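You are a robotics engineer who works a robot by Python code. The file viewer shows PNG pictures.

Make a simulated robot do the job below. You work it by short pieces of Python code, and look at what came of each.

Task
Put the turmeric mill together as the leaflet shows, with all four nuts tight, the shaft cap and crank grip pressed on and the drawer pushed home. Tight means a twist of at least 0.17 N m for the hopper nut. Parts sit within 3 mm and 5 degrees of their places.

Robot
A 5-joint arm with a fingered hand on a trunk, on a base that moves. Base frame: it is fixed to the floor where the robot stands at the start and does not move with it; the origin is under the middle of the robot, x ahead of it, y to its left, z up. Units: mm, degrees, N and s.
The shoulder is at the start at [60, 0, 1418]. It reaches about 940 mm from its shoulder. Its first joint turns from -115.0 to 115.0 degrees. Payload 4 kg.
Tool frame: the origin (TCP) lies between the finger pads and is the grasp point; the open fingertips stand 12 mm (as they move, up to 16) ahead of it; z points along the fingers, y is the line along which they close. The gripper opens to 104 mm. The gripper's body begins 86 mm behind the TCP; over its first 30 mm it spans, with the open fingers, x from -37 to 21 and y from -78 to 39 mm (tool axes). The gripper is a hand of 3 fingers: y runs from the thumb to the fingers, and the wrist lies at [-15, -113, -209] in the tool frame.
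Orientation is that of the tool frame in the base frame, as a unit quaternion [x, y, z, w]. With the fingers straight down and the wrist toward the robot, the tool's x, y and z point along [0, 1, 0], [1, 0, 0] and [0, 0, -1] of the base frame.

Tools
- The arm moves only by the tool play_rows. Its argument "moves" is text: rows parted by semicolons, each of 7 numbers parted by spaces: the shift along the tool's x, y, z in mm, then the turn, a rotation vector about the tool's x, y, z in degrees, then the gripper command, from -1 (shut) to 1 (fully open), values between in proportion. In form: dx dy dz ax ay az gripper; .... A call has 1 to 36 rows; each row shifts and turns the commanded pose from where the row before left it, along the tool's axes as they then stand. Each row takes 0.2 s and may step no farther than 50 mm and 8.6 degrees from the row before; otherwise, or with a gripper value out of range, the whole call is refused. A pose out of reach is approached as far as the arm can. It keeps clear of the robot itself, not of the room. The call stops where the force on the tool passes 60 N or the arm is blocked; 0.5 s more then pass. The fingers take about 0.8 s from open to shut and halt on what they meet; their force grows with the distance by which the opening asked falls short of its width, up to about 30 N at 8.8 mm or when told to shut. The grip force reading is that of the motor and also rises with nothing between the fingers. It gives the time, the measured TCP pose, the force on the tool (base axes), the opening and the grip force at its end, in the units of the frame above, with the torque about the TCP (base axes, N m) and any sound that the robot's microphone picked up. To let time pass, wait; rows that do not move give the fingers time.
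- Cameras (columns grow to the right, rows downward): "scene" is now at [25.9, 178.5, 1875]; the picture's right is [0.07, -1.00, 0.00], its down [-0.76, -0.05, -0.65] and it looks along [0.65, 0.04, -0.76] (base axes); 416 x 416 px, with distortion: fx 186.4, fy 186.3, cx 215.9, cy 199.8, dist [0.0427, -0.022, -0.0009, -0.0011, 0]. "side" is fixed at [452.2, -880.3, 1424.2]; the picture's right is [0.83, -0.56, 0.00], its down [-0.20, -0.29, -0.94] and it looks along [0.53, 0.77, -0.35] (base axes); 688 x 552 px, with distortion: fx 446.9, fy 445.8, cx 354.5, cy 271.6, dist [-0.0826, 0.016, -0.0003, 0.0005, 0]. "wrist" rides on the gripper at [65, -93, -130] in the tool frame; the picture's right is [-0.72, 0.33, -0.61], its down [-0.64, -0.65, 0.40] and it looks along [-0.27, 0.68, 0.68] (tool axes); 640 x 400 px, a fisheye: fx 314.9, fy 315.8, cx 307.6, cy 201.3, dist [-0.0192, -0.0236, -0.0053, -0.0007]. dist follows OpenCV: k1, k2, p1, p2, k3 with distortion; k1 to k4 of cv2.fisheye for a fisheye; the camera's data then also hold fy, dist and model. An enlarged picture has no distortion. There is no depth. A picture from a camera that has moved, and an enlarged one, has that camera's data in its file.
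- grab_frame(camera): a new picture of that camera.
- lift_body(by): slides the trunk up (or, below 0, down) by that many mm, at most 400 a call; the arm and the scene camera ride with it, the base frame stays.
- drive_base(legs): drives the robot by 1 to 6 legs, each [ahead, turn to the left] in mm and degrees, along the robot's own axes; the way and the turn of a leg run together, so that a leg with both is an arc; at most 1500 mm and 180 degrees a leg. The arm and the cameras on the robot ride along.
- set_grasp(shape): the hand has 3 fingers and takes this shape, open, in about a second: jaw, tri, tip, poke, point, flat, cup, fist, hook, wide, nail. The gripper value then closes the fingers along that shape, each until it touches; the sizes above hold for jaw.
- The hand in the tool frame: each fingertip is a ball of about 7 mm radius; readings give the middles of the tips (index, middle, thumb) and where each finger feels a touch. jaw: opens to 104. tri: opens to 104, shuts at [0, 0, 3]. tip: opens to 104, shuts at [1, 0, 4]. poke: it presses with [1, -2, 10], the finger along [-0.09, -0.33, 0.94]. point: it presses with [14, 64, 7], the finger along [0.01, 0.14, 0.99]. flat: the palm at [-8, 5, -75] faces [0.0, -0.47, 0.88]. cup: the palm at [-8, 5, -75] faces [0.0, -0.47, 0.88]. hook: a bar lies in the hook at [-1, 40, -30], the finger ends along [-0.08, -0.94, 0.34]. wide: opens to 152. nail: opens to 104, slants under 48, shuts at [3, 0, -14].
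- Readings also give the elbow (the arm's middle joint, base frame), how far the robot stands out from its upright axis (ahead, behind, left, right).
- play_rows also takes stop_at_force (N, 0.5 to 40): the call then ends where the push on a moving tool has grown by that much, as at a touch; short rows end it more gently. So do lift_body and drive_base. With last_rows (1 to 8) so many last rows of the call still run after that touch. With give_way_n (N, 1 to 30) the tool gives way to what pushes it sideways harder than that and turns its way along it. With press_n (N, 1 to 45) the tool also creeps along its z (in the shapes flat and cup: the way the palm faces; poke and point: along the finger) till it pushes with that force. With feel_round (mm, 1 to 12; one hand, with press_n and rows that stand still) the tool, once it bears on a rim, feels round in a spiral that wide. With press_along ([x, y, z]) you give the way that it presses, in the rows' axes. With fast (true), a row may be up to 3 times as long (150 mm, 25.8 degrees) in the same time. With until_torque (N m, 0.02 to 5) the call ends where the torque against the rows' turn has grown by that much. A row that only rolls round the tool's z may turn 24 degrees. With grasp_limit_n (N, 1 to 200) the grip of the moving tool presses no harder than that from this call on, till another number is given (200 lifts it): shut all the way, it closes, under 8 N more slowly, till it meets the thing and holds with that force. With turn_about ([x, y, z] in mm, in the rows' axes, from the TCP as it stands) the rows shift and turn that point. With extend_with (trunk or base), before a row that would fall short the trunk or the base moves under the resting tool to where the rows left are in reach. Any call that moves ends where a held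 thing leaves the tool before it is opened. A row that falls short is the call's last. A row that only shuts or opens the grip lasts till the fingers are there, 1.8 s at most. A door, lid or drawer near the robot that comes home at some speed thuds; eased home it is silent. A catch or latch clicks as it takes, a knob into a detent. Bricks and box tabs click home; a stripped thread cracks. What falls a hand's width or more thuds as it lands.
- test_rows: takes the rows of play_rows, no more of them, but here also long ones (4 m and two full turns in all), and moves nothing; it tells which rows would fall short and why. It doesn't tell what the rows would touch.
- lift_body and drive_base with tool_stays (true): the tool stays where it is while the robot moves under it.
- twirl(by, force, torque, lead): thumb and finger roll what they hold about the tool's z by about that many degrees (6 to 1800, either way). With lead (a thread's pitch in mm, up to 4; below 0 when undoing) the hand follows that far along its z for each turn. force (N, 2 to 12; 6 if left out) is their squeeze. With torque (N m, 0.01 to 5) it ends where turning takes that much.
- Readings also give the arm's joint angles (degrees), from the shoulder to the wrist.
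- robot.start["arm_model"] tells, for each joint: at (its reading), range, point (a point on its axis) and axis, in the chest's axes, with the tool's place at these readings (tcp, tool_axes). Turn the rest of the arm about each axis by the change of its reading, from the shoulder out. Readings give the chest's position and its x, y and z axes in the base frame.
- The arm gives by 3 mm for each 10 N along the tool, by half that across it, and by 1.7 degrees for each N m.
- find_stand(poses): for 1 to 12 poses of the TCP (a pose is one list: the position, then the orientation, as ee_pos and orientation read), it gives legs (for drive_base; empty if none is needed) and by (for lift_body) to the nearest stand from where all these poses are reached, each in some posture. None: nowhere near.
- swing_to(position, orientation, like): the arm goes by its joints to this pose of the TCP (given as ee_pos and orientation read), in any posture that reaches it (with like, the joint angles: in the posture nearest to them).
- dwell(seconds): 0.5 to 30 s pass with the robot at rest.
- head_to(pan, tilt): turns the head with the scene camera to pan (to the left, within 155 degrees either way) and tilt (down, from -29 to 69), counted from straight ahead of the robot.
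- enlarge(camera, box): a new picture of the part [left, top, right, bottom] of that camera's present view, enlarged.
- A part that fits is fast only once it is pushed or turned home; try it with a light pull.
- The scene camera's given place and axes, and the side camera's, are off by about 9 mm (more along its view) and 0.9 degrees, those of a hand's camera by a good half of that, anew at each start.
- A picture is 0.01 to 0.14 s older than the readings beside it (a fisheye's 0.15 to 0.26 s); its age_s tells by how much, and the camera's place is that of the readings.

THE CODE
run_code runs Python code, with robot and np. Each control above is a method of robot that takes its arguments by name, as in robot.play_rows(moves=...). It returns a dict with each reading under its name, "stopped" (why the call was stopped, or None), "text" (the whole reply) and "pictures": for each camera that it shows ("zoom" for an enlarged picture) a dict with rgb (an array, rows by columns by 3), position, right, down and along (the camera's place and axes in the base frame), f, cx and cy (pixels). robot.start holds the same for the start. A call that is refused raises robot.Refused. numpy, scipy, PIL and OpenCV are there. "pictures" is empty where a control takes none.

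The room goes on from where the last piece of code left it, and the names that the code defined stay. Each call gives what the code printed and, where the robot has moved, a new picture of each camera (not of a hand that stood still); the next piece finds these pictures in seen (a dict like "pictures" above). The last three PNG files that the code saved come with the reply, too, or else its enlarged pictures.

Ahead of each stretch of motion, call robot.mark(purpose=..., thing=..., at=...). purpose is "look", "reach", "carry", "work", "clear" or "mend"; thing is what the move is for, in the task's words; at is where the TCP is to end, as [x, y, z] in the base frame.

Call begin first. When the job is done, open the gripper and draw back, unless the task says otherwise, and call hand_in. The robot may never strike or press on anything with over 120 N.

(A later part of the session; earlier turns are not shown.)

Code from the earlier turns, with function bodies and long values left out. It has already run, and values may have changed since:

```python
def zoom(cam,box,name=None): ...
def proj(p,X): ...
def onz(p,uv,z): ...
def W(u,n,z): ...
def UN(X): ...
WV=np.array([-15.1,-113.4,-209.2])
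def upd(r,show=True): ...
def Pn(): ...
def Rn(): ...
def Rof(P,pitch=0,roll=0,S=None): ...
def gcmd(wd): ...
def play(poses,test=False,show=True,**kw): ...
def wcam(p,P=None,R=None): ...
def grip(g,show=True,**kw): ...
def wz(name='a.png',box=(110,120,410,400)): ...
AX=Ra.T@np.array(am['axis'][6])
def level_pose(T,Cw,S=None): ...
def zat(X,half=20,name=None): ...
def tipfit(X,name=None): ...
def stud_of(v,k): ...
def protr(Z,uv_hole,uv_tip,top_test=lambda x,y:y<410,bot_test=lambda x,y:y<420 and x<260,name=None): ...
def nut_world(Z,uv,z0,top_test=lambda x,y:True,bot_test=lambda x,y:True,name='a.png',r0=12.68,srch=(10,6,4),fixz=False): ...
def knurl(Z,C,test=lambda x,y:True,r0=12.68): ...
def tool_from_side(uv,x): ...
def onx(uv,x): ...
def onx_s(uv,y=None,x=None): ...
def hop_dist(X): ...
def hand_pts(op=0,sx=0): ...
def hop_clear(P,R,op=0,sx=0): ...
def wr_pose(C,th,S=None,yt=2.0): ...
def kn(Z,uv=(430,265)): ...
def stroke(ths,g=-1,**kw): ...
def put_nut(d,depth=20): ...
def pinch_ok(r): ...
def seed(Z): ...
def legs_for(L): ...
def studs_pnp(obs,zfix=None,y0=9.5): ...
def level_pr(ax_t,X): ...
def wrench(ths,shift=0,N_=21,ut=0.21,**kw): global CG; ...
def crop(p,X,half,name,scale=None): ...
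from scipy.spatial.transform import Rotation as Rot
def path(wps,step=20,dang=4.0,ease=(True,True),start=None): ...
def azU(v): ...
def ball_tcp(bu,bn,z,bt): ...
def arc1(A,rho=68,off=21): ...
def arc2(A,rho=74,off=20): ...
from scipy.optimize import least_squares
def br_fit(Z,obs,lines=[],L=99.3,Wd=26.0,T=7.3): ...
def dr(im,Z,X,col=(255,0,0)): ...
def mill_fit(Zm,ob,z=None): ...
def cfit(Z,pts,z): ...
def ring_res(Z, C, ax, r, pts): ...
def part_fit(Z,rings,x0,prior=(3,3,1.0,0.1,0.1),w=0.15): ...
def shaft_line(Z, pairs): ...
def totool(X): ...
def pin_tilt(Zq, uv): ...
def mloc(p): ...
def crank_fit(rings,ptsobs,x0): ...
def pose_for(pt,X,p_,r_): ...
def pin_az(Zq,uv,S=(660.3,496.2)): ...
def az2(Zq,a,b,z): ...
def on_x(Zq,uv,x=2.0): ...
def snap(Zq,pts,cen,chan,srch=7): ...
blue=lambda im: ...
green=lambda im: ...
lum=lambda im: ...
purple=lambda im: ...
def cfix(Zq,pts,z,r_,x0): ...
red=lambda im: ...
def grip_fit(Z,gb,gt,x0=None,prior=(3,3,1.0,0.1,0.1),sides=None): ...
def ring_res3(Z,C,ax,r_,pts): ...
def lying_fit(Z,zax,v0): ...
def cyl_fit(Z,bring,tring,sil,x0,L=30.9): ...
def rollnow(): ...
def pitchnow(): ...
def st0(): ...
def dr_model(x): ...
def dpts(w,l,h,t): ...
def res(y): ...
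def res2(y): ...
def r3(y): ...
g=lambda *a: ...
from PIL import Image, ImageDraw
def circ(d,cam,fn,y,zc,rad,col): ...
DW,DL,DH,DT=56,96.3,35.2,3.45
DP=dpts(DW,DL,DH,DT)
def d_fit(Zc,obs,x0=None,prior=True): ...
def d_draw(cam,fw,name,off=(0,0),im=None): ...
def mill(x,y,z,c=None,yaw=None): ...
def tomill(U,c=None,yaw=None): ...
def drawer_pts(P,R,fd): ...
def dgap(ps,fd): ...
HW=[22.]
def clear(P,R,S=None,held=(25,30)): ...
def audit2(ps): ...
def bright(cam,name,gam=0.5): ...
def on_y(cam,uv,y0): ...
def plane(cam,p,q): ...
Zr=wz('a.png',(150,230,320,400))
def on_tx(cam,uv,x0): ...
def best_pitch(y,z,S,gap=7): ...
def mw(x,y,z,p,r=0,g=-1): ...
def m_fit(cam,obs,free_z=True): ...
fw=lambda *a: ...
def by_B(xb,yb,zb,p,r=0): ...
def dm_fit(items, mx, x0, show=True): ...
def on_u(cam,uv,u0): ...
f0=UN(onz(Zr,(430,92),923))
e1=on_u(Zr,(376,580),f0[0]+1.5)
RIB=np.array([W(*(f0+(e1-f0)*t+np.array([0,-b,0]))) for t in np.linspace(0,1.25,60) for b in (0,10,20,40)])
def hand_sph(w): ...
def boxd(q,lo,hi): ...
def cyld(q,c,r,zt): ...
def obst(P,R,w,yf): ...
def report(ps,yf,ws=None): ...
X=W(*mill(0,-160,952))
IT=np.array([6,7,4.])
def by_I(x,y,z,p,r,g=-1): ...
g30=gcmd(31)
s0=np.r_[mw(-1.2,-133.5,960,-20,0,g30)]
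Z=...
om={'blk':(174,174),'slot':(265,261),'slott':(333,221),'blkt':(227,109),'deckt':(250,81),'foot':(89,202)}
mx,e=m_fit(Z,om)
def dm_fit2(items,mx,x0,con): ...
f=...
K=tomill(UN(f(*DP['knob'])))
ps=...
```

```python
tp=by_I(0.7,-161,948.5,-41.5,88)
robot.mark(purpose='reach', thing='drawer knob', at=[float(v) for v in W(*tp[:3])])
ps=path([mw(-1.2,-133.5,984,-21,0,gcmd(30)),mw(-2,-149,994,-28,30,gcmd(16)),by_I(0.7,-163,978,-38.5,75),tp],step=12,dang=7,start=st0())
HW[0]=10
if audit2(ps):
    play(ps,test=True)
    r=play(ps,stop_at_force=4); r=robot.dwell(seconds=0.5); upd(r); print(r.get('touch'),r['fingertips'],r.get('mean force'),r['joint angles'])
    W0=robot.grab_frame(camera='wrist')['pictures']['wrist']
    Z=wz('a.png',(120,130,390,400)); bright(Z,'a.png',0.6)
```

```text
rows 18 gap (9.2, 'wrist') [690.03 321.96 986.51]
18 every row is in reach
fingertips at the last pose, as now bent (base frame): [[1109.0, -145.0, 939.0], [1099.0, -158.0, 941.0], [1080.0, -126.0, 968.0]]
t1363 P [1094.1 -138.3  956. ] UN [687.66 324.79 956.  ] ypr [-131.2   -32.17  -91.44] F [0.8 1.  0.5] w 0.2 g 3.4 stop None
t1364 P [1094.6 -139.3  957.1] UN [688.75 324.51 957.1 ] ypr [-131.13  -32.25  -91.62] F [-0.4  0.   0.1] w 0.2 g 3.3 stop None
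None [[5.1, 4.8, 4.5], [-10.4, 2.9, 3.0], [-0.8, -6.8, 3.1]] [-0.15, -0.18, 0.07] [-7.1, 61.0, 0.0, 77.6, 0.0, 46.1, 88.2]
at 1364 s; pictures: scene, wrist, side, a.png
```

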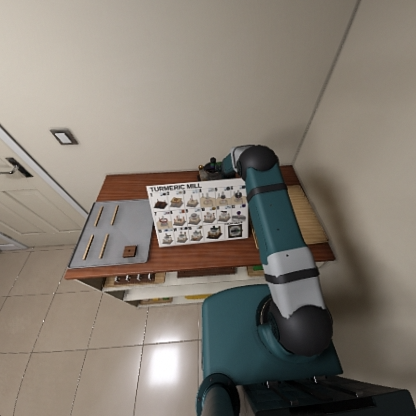

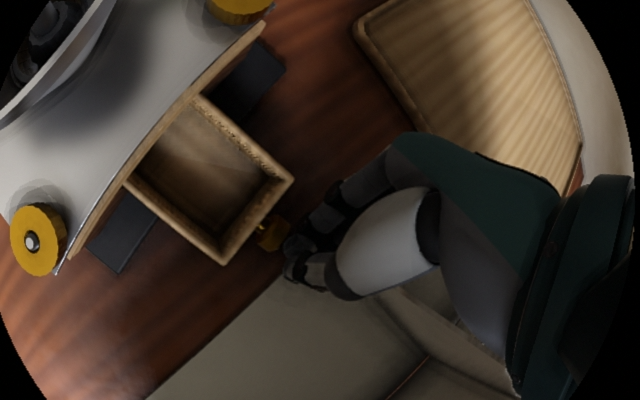

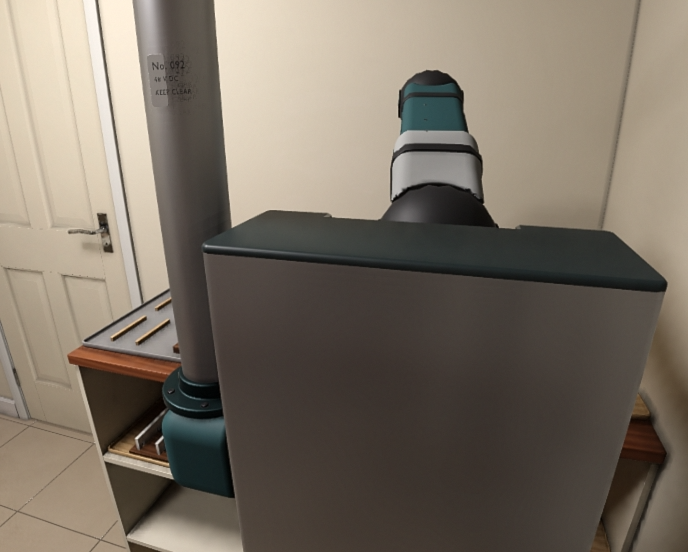

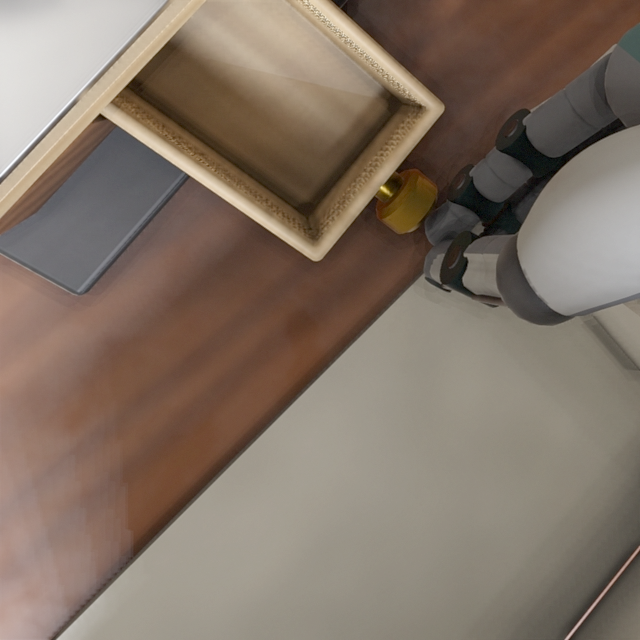

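```python
c1=tomill(UN(onz(Z,(316,263),964))); c2=tomill(UN(onz(Z,(446,108),964))); c3=tomill(UN(onz(Z,(100,113),966))); print(c1,c2,c3)
IT=np.array([5.3,5,4.3]); i0=tomill(UN(Pn()+Rn()@IT)); print('tip',i0)
robot.mark(purpose='work', thing='drawer', at=[float(v) for v in W(*by_I(i0[0],-94,948.5,-29,88)[:3])])
ps=path([by_I(i0[0],-140,949,-38,88),by_I(i0[0],-104,949,-31,88)],step=4,dang=2,start=st0())
HW[0]=0
for p in ps[::3]:
    yf=max(-129,tomill(UN(p[0]+p[1]@IT))[1]+7.5+19.5); o=obst(p[0],p[1],0,yf); ks=sorted(o,key=o.get)[:4]; print(tomill(UN(p[0]+p[1]@IT)).round(1),clear(p[0],p[1]),[(k,round(o[k])) for k in ks])
if audit2(ps):
    r=play(ps,stop_at_force=3); print(r.get('touch'),r.get('heard')); r=robot.dwell(seconds=0.5); upd(r); print(r.get('touch'),r['fingertips'],r.get('mean force'))
    W0=robot.grab_frame(camera='wrist')['pictures']['wrist']
    Z=wz('a.png',(140,110,380,350)); bright(Z,'a.png',0.6)
    print('tip',tomill(UN(Pn()+Rn()@IT)))
```

```text
[ -27.86 -129.09  964.  ] [  26.97 -129.53  964.  ] [-27.3  -67.38 966.  ]
tip [  -0.53 -161.74  950.24]
[  -0.5 -159.9  950.1] (11.4, 'fore') [('knob', 2), ('rib', 13), ('wall', 18), ('sides', 18)]
[  -0.5 -149.   949.3] (11.7, 'fore') [('knob', -2), ('wall', 14), ('sides', 14), ('table', 18)]
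[  -0.5 -138.1  949. ] (12.1, 'fore') [('knob', -2), ('wall', 15), ('sides', 15), ('table', 17)]
[  -0.5 -127.3  948.9] (12.4, 'fore') [('knob', -2), ('wall', 15), ('sides', 15), ('table', 17)]
[  -0.5 -116.5  948.8] (12.5, 'fore') [('knob', -2), ('wall', 16), ('sides', 16), ('table', 16)]
[  -0.5 -105.8  949. ] (12.2, 'fore') [('knob', -1), ('table', 16), ('wall', 16), ('sides', 16)]
rows 17 gap (11.4, 'fore') [688.44 326.27 956.93]
t1368 P [1131.9  -95.4  953.4] UN [680.14 381.47 953.4 ] ypr [ 48.69 -30.96  87.94] F [-0.2  0.4 -0.4] w 0.2 g 2.7 stop None
None None
t1368 P [1131.8  -95.4  953.6] UN [680.08 381.39 953.6 ] ypr [ 48.69 -30.96  87.94] F [-0.4  0.3 -0.2] w 0.2 g 3.0 stop None
None [[5.1, 4.8, 4.5], [-10.4, 2.9, 3.0], [-0.8, -6.8, 3.1]] [-0.16, -0.36, 0.16]
tip [   0.72 -103.01  947.75]
at 1368 s; pictures: scene, wrist, side, a.png
```

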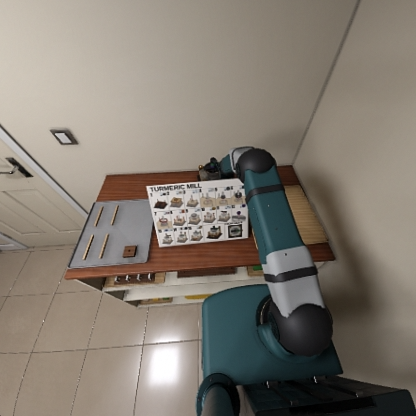

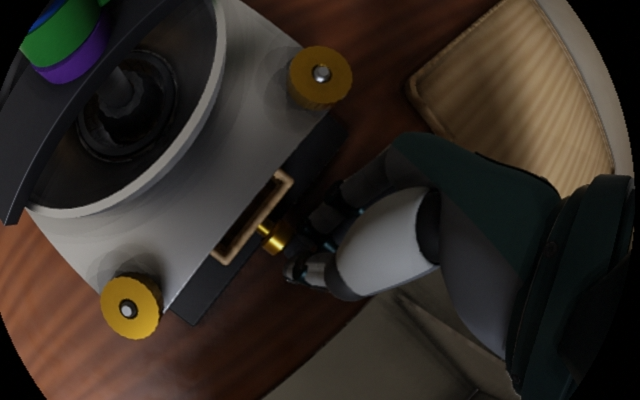

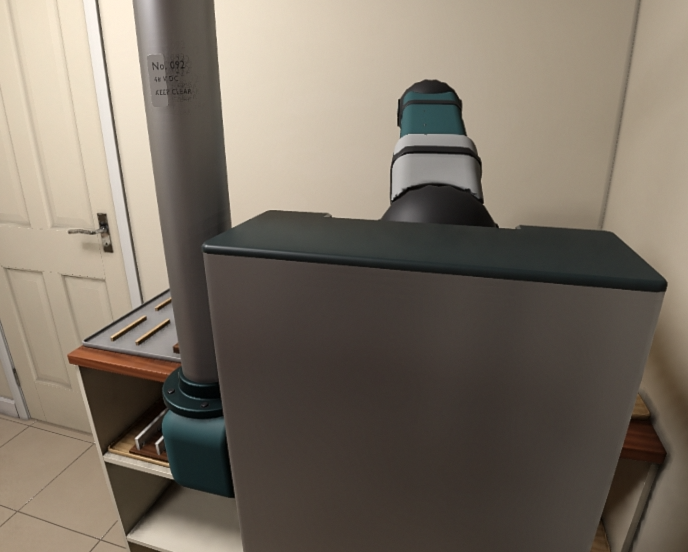

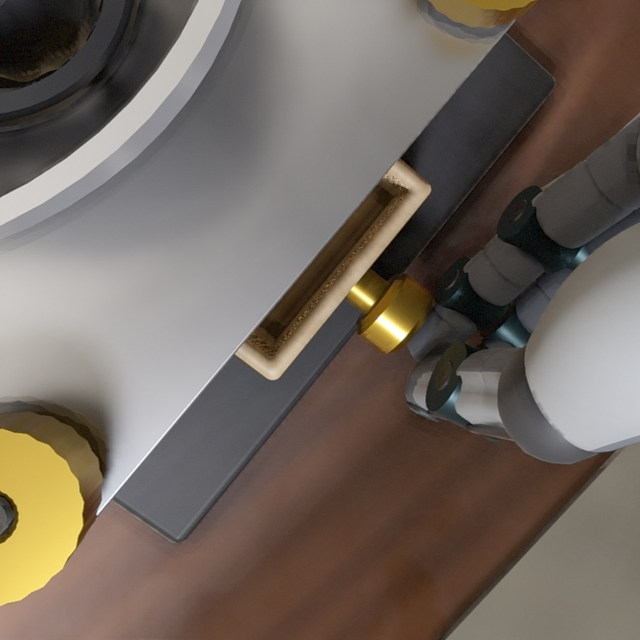

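```python
Zpre=wz(None,(60,0,460,400)); 
pre={'studs':[tomill(UN(onz(wcam(W0),p,1022.6))) for p in [(322,74),(126,311)]]}; print(pre)
print('front now',tomill(UN(onz(Z,(273,381),964))),tomill(UN(onz(Z,(434,188),964))),'foot',tomill(UN(onz(Z,(178,541),929))),tomill(UN(onz(Z,(553,78),929))))
ps=path([by_I(0.3,-86,948.3,-28.5,88)],step=1.0,dang=0.5,start=st0(),ease=(False,False))
if audit2(ps):
    r=play(ps,stop_at_force=3); print(r.get('touch'),r.get('heard'),r['stopped']); r=robot.dwell(seconds=0.5); upd(r); print(r.get('touch'),r['fingertips'],r.get('mean force'))
    W0=robot.grab_frame(camera='wrist')['pictures']['wrist']
    Z=wz('a.png',(140,110,380,350)); bright(Z,'a.png',0.6)
    print('tip',tomill(UN(Pn()+Rn()@IT)))
```

```text
{'studs': [array([  57.47,  -50.5 , 1022.6 ]), array([ -57.16,  -50.09, 1022.6 ])]}
front now [-27.06 -76.73 964.  ] [ 27.83 -76.7  964.  ] foot [-79.18 -87.78 929.  ] [ 80.97 -86.15 929.  ]
rows 18 gap (11.9, 'fore') [679.89 382.31 953.62]
t1372 P [1139.4  -83.1  954.8] UN [675.79 395.2  954.8 ] ypr [ 48.89 -28.46  88.12] F [-2.2 -2.4 -1.4] w 0.2 g 3.0 stop None
[[9.0, 4.7, 1.7], None, None] None None
t1373 P [1139.4  -83.2  954.9] UN [675.87 395.14 954.9 ] ypr [ 48.89 -28.46  88.12] F [-2.1 -2.2 -0.8] w 0.2 g 2.9 stop None
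[[8.5, 4.9, 2.1], None, None] [[5.1, 4.8, 4.5], [-10.4, 2.9, 3.0], [-0.8, -6.8, 3.1]] [-2.18, -2.2, -0.18]
tip [ -1.06 -88.5  949.32]
at 1373 s; pictures: scene, wrist, side, a.png
```

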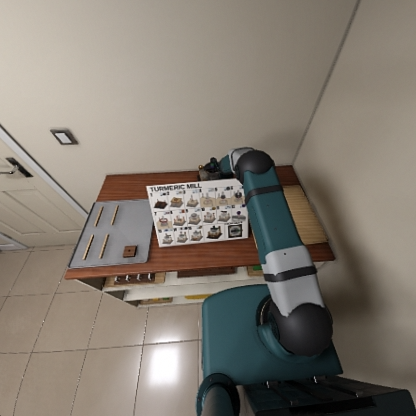

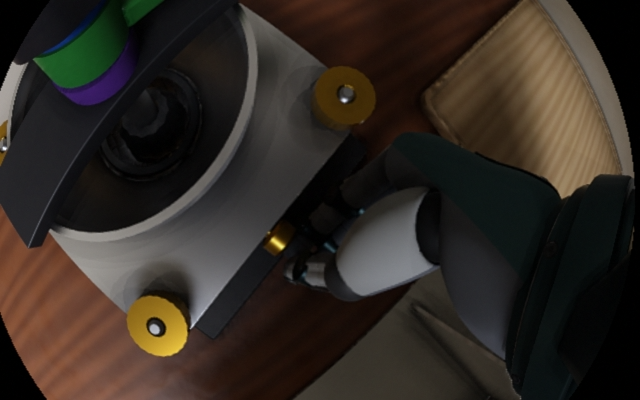

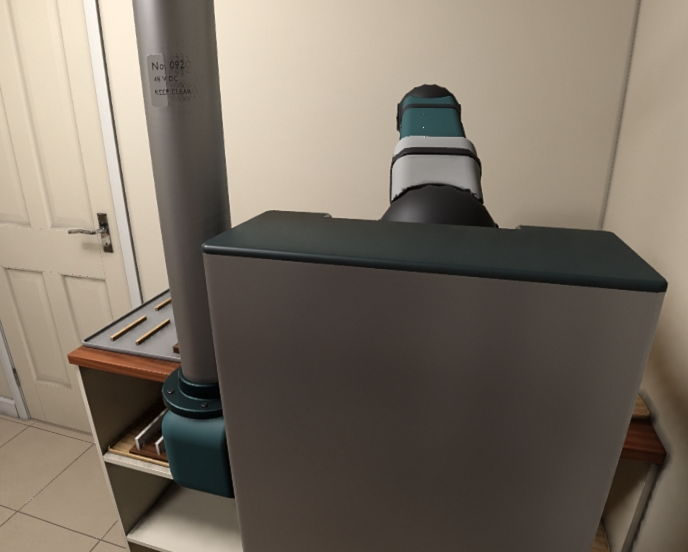

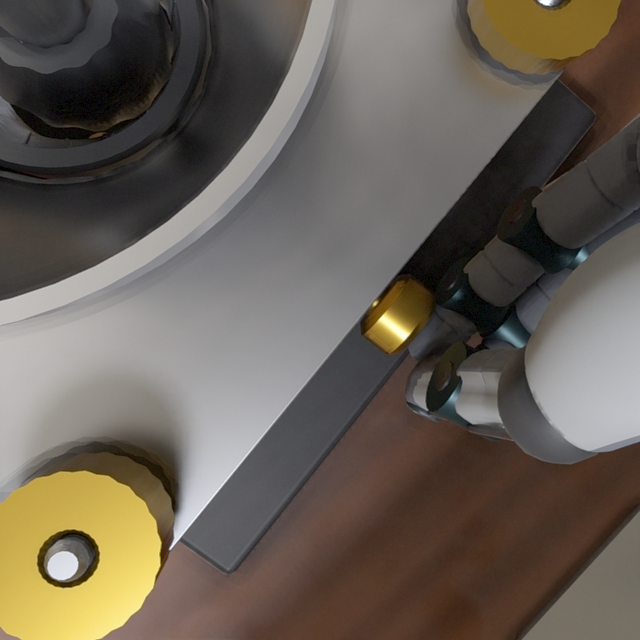

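```python
Za=wz(None,(200,170,330,300)); a0=tomill(UN(Pn()+Rn()@IT))
d=Rn().T@(W(*mill(0,1,0))-W(*mill(0,0,0)))
rows='; '.join(['%.2f %.2f %.2f 0 0 0 -1'%tuple(d*0.7)]*4)
r=robot.play_rows(moves=rows,stop_at_force=3); upd(r); print(r.get('heard'),r['stopped'])
r=robot.dwell(seconds=0.5); upd(r); print(r.get('touch'),r.get('mean force'),r.get('heard'))
print(a0,tomill(UN(Pn()+Rn()@IT)))
Zb=wz(None,(200,170,330,300))
im=Image.new('RGB',(1280,640)); im.paste(bright(Za,None,0.6),(0,0)); im.paste(bright(Zb,None,0.6),(640,0)); im.save('a.png')
```

```text
t1374 P [1139.2  -82.9  954.9] UN [675.51 395.18 954.9 ] ypr [ 49.05 -28.64  88.5 ] F [-1.8 -1.9  0.6] w 0.2 g 3.2 stop stopped in row 4: the force on the tool changed by as much as was asked; the commanded pose now lies on the row's line, as far along as the tool got
None stopped in row 4: the force on the tool changed by as much as was asked; the commanded pose now lies on the row's line, as far along as the tool got
t1374 P [1139.3  -82.9  954.8] UN [675.58 395.26 954.8 ] ypr [ 49.05 -28.64  88.5 ] F [-1.9 -2.7  0.5] w 0.2 g 3.3 stop None
[[8.7, 4.9, 1.4], None, None] [-1.32, -2.82, -0.19] None
[ -1.06 -88.5  949.32] [ -1.31 -88.35 949.2 ]
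at 1374 s; pictures: scene, wrist, side, a.png
```

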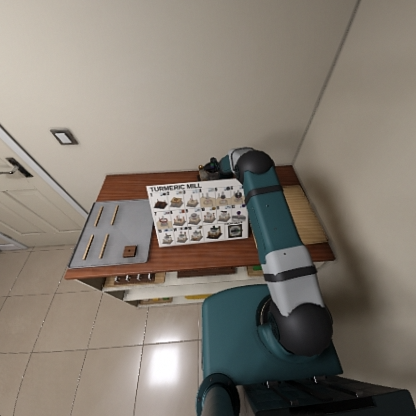

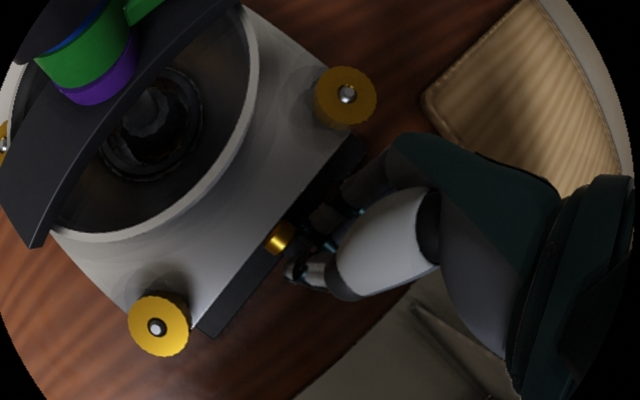

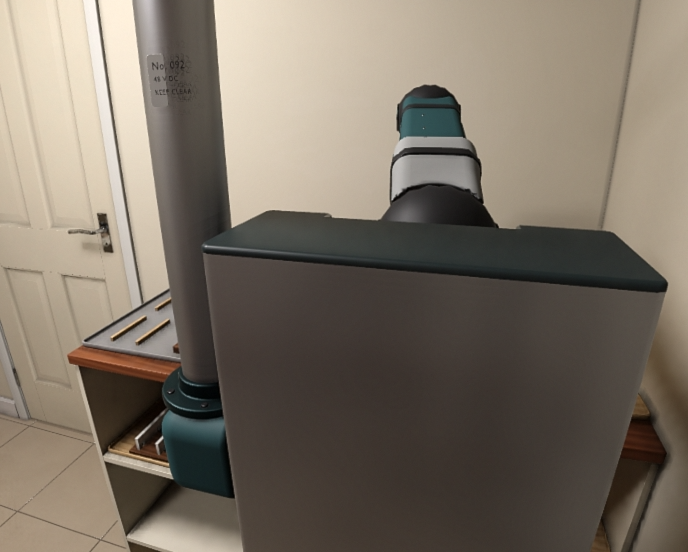

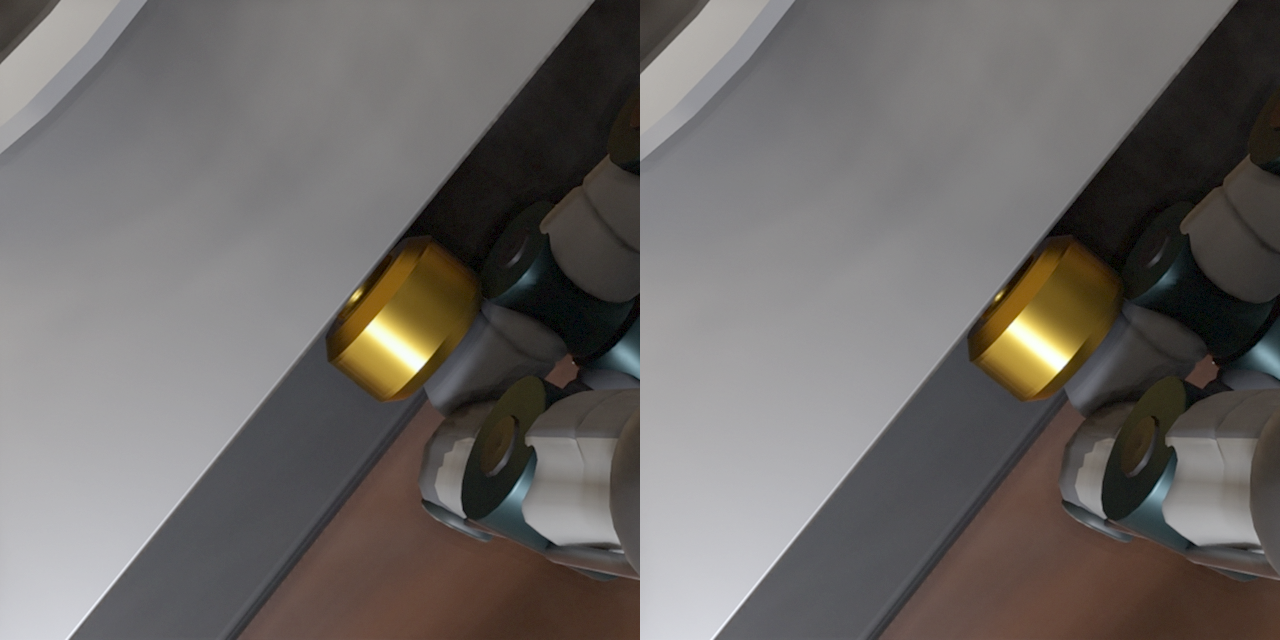

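```python
robot.mark(purpose='clear', thing='turmeric mill', at=[float(v) for v in W(700,310,1250)])
ps=path([by_I(0,-106,951,-31,88),mw(3,-138,992,-33,68,-0.9),mw(10,-158,1050,-33,25,-0.4),mw(16,-162,1085,-33,0,0.0)],step=14,dang=7,start=st0())
report(ps,-63)
```

```text
[  -2. -101.  955.] w0 (13.0, 'fore') [('knob', 4), ('foot', 13), ('table', 16)]
[  -1. -114.  958.] w0 (12.8, 'fore') [('knob', 17), ('table', 19), ('foot', 22)]
[   0. -123.  965.] w1 (17.7, 'fore') [('table', 26), ('knob', 26), ('foot', 33)]
[   1. -129.  973.] w2 (24.7, 'fore') [('knob', 33), ('nut', 34), ('table', 34)]
[   2. -133.  981.] w3 (25.9, 'wrist') [('nut', 32), ('body', 36), ('knob', 39)]
[   3. -137.  990.] w5 (26.7, 'wrist') [('nut', 31), ('body', 38), ('knob', 45)]
[   4. -141.  998.] w7 (27.1, 'wrist') [('nut', 32), ('body', 40), ('rib', 51)]
[   5. -144. 1005.] w9 (27.8, 'wrist') [('nut', 34), ('body', 42), ('rib', 51)]
[   5. -147. 1013.] w12 (29.1, 'wrist') [('nut', 36), ('body', 45), ('rib', 51)]
[   6. -150. 1020.] w16 (31.3, 'wrist') [('nut', 39), ('body', 47), ('rib', 52)]
[   7. -153. 1027.] w19 (34.4, 'wrist') [('nut', 43), ('body', 50), ('rib', 53)]
[   8. -155. 1035.] w23 (38.3, 'wrist') [('nut', 46), ('rib', 50), ('body', 53)]
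[   9. -157. 1042.] w27 (42.9, 'wrist') [('rib', 48), ('nut', 51), ('hopper', 54)]
[  10. -158. 1050.] w31 (46.3, 'cuff') [('rib', 46), ('hopper', 54), ('nut', 54)]
[  11. -159. 1058.] w35 (49.7, 'cuff') [('rib', 44), ('hopper', 56), ('nut', 59)]
[  13. -160. 1065.] w40 (53.4, 'cuff') [('rib', 42), ('hopper', 58), ('nut', 61)]
[  14. -161. 1073.] w45 (57.6, 'cuff') [('rib', 40), ('hopper', 60), ('nut', 65)]
[  15. -162. 1081.] w49 (53.3, 'thumb') [('rib', 39), ('hopper', 62), ('nut', 69)]
[  16. -162. 1085.] w52 (50.1, 'thumb') [('rib', 39), ('hopper', 63), ('nut', 72)]
at 1374 s; pictures: none, as the robot has not moved
```

```python
r=play(ps,grasp_limit_n=200); r=robot.dwell(seconds=0.5); upd(r); print(r.get('heard'))
W0=robot.grab_frame(camera='wrist')['pictures']['wrist']
Zc=wz('a.png',(215,50,395,230)); bright(Zc,'a.png',0.55)
Zm=wz('b.png',(240,0,500,260)); bright(Zm,'b.png',0.75)
```

```text
t1379 P [1111.7 -146.8 1084.6] UN [ 705.63  332.48 1084.6 ] ypr [ 48.95 -32.82  -0.06] F [ 0.1 -0.2 -0.2] w 50.4 g 0.2 stop None
t1379 P [1111.8 -146.8 1084.4] UN [ 705.7   332.55 1084.4 ] ypr [ 48.76 -32.73  -0.1 ] F [0.5 0.3 0.3] w 50.4 g 0.0 stop None
None
at 1379 s; pictures: scene, wrist, side, a.png, b.png
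```

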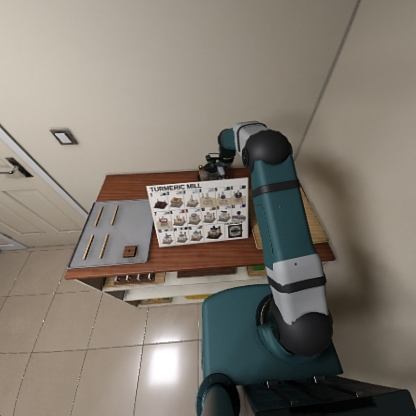

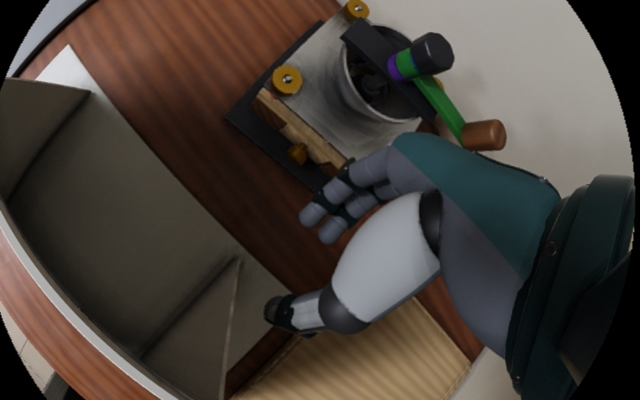

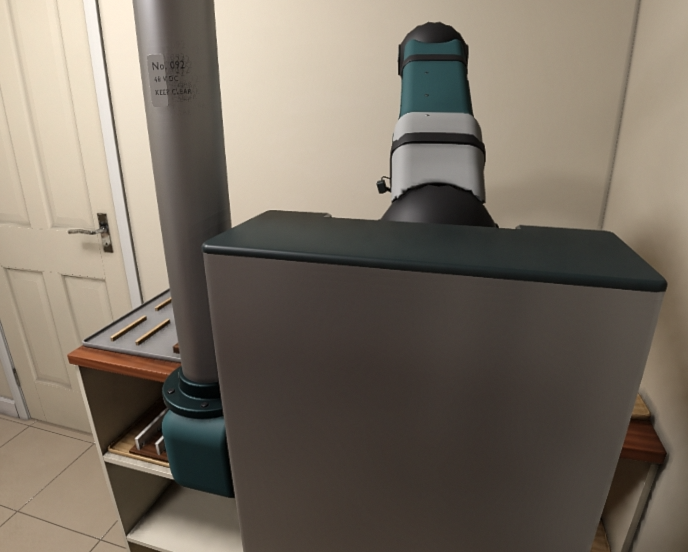

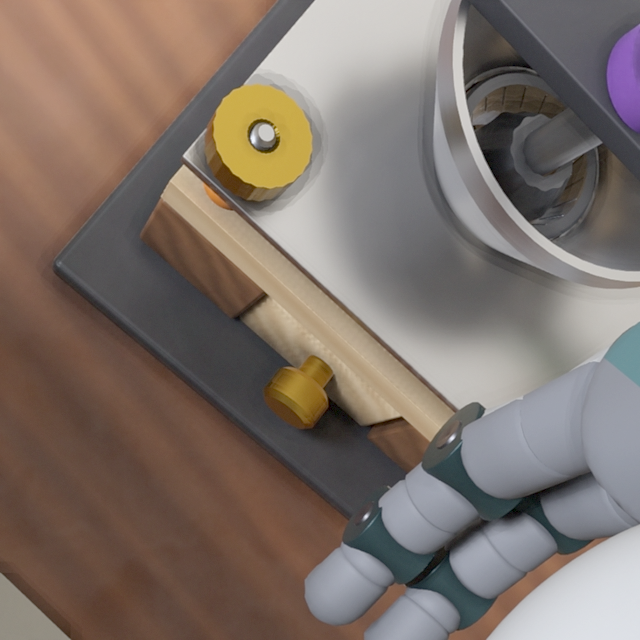

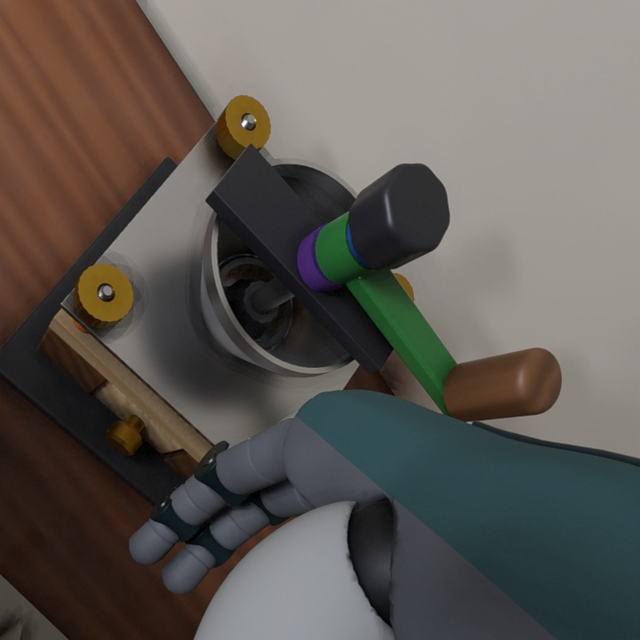

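```python
for nm,p in [('block L out',(139,237)),('block L in',(234,319)),('drawer L',(241,319)),('drawer R',(364,427)),('block R in',(368,437))]:
    print(nm,tomill(UN(onz(Zc,p,929))).round(1))
a=UN(onz(Zm,(248,122),1022.6)); b=UN(onz(Zm,(106,292),1022.6)); print('mill yaw',np.degrees(np.arctan2(*(a-b)[[1,0]]))-90, tomill(a),tomill(b))
B=[tomill(UN(onz(Zm,p,1060))) for p in [(250,144),(207,200),(377,373),(392,350)]]; print(np.array(B).round(1))
d=B[2]-B[1]; print('bridge yaw rel',np.degrees(np.arctan2(d[1],d[0])))
cap=tomill(UN(onz(Zm,(415,205),1108))); gr=tomill(UN(onz(Zm,(542,381),1107))); print('cap',cap,'grip',gr,np.degrees(np.arctan2(*(gr-cap)[[1,0]])))
Zl=zoom('scene',[195,212,250,248],'c.png')
```

```text
block L out [-65.6 -65.6 929. ]
block L in [-26.9 -65.2 929. ]
drawer L [-25.2 -63.6 929. ]
drawer R [ 29.6 -63.5 929. ]
block R in [ 32.9 -65.2 929. ]
mill yaw 10.015244637325779 [ -54.19   50.62 1022.6 ] [ -53.95  -57.63 1022.6 ]
[[ -47.5    8.1 1060. ]
 [ -46.5  -22.1 1060. ]
 [  50.2  -18.1 1060. ]
 [  49.9   -5.2 1060. ]]
bridge yaw rel 2.3667472170496686
cap [   2.75   -5.69 1108.  ] grip [  80.68   -8.43 1107.  ] -2.0117073952449753
at 1379 s; pictures: c.png
```

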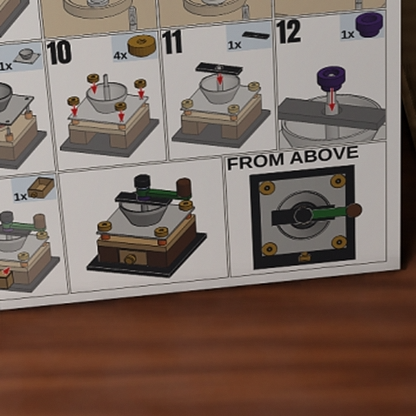

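```python
robot.mark(purpose='clear', thing='turmeric mill', at=[float(v) for v in W(706,270,1270)])
ps=path([(706,335,1180,-28,0,0.1),(706,315,1245,-20,0,0.7),(706,270,1270,-12,0,1.0)],step=25,dang=5,start=st0())
okk=True
for p in ps:
    HW[0]=(p[2]+1)/2*104; c=clear(p[0],p[1]); okk&=c[0]>15; print(UN(p[0]).round(0),c)
if okk:
    play(ps); r=robot.dwell(seconds=1.0); upd(r); print(r.get('heard'))
    W0=robot.grab_frame(camera='wrist')['pictures']['wrist']
    Zm=wz('a.png',(180,70,370,260)); bright(Zm,'a.png',0.7)
    Zs=zoom('scene',[60,150,290,290],'b.png')
    Zs2=zoom('scene',[190,148,238,196],'c.png')
```

```text
[ 706.  333. 1097.] (45.4, 'thumb')
[ 706.  334. 1121.] (33.7, 'thumb')
[ 706.  335. 1144.] (21.8, 'thumb')
[ 706.  335. 1168.] (15.1, 'thumb')
[ 706.  334. 1190.] (22.8, 'thumb')
[ 706.  330. 1212.] (36.8, 'thumb')
[ 706.  323. 1231.] (53.9, 'thumb')
[ 706.  313. 1248.] (70.2, 'thumb')
[ 706.  298. 1260.] (84.4, 'thumb')
[ 706.  280. 1268.] (82.2, 'fing')
[ 706.  270. 1270.] (79.8, 'fing')
t1382 P [1064.1 -187.3 1268.9] UN [ 704.91  269.98 1268.9 ] ypr [ 49.94 -12.13   0.19] F [0.5 0.3 0. ] w 98.6 g 0.0 stop None
t1383 P [1064.5 -187.1 1269. ] UN [ 705.02  270.41 1269.  ] ypr [ 49.99 -12.24   0.13] F [-0.3 -0.2  0.4] w 98.6 g 0.0 stop None
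None
at 1383 s; pictures: scene, wrist, side, a.png, b.png, c.png
```

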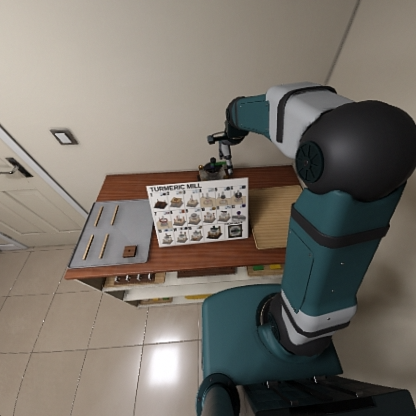

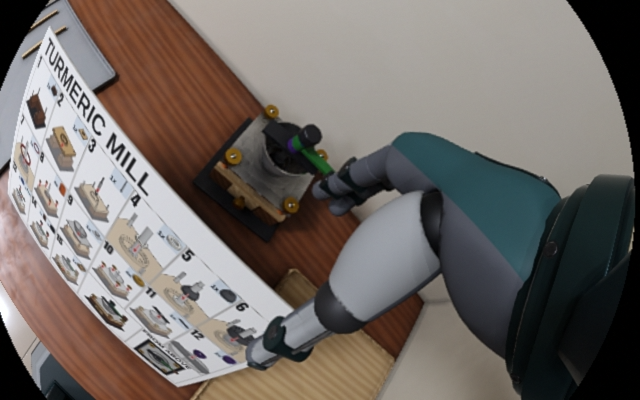

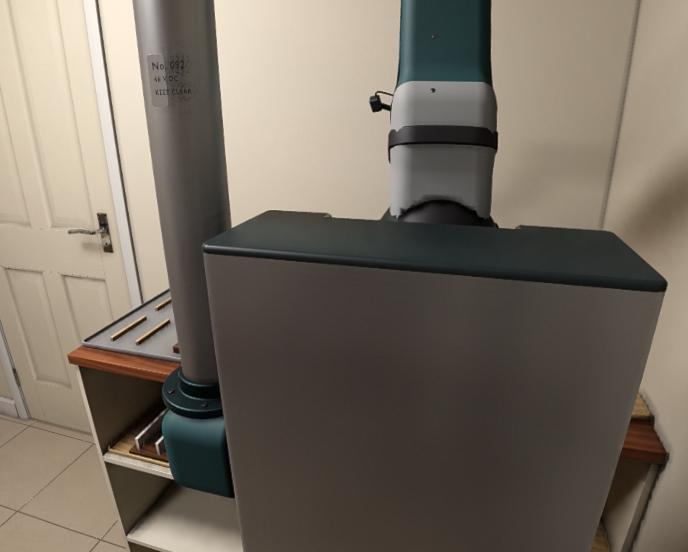

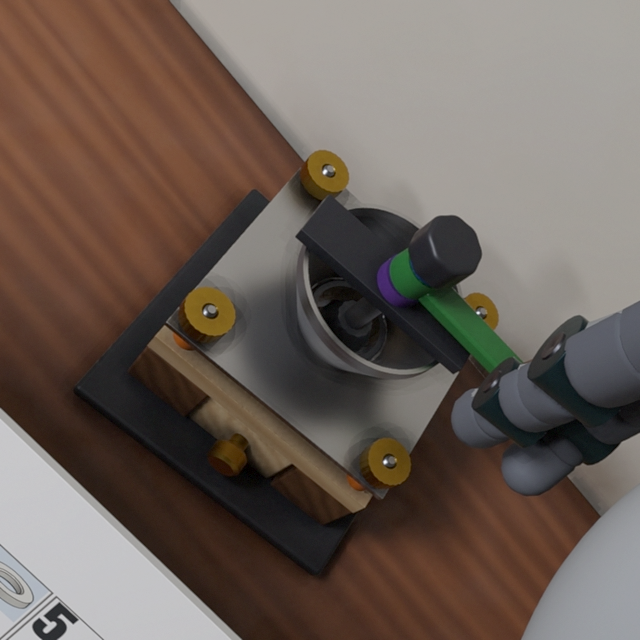

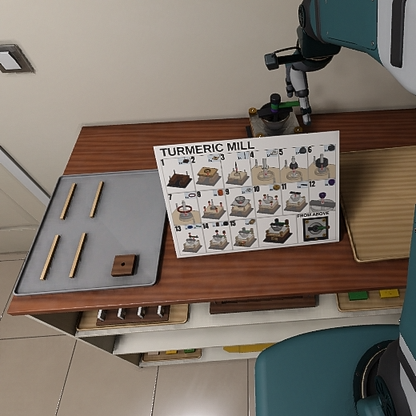

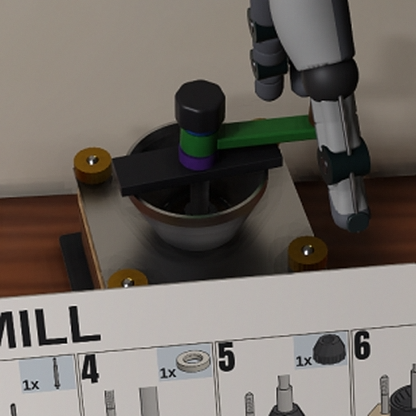

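Request:
hand_in()

```text
Handed in.
```

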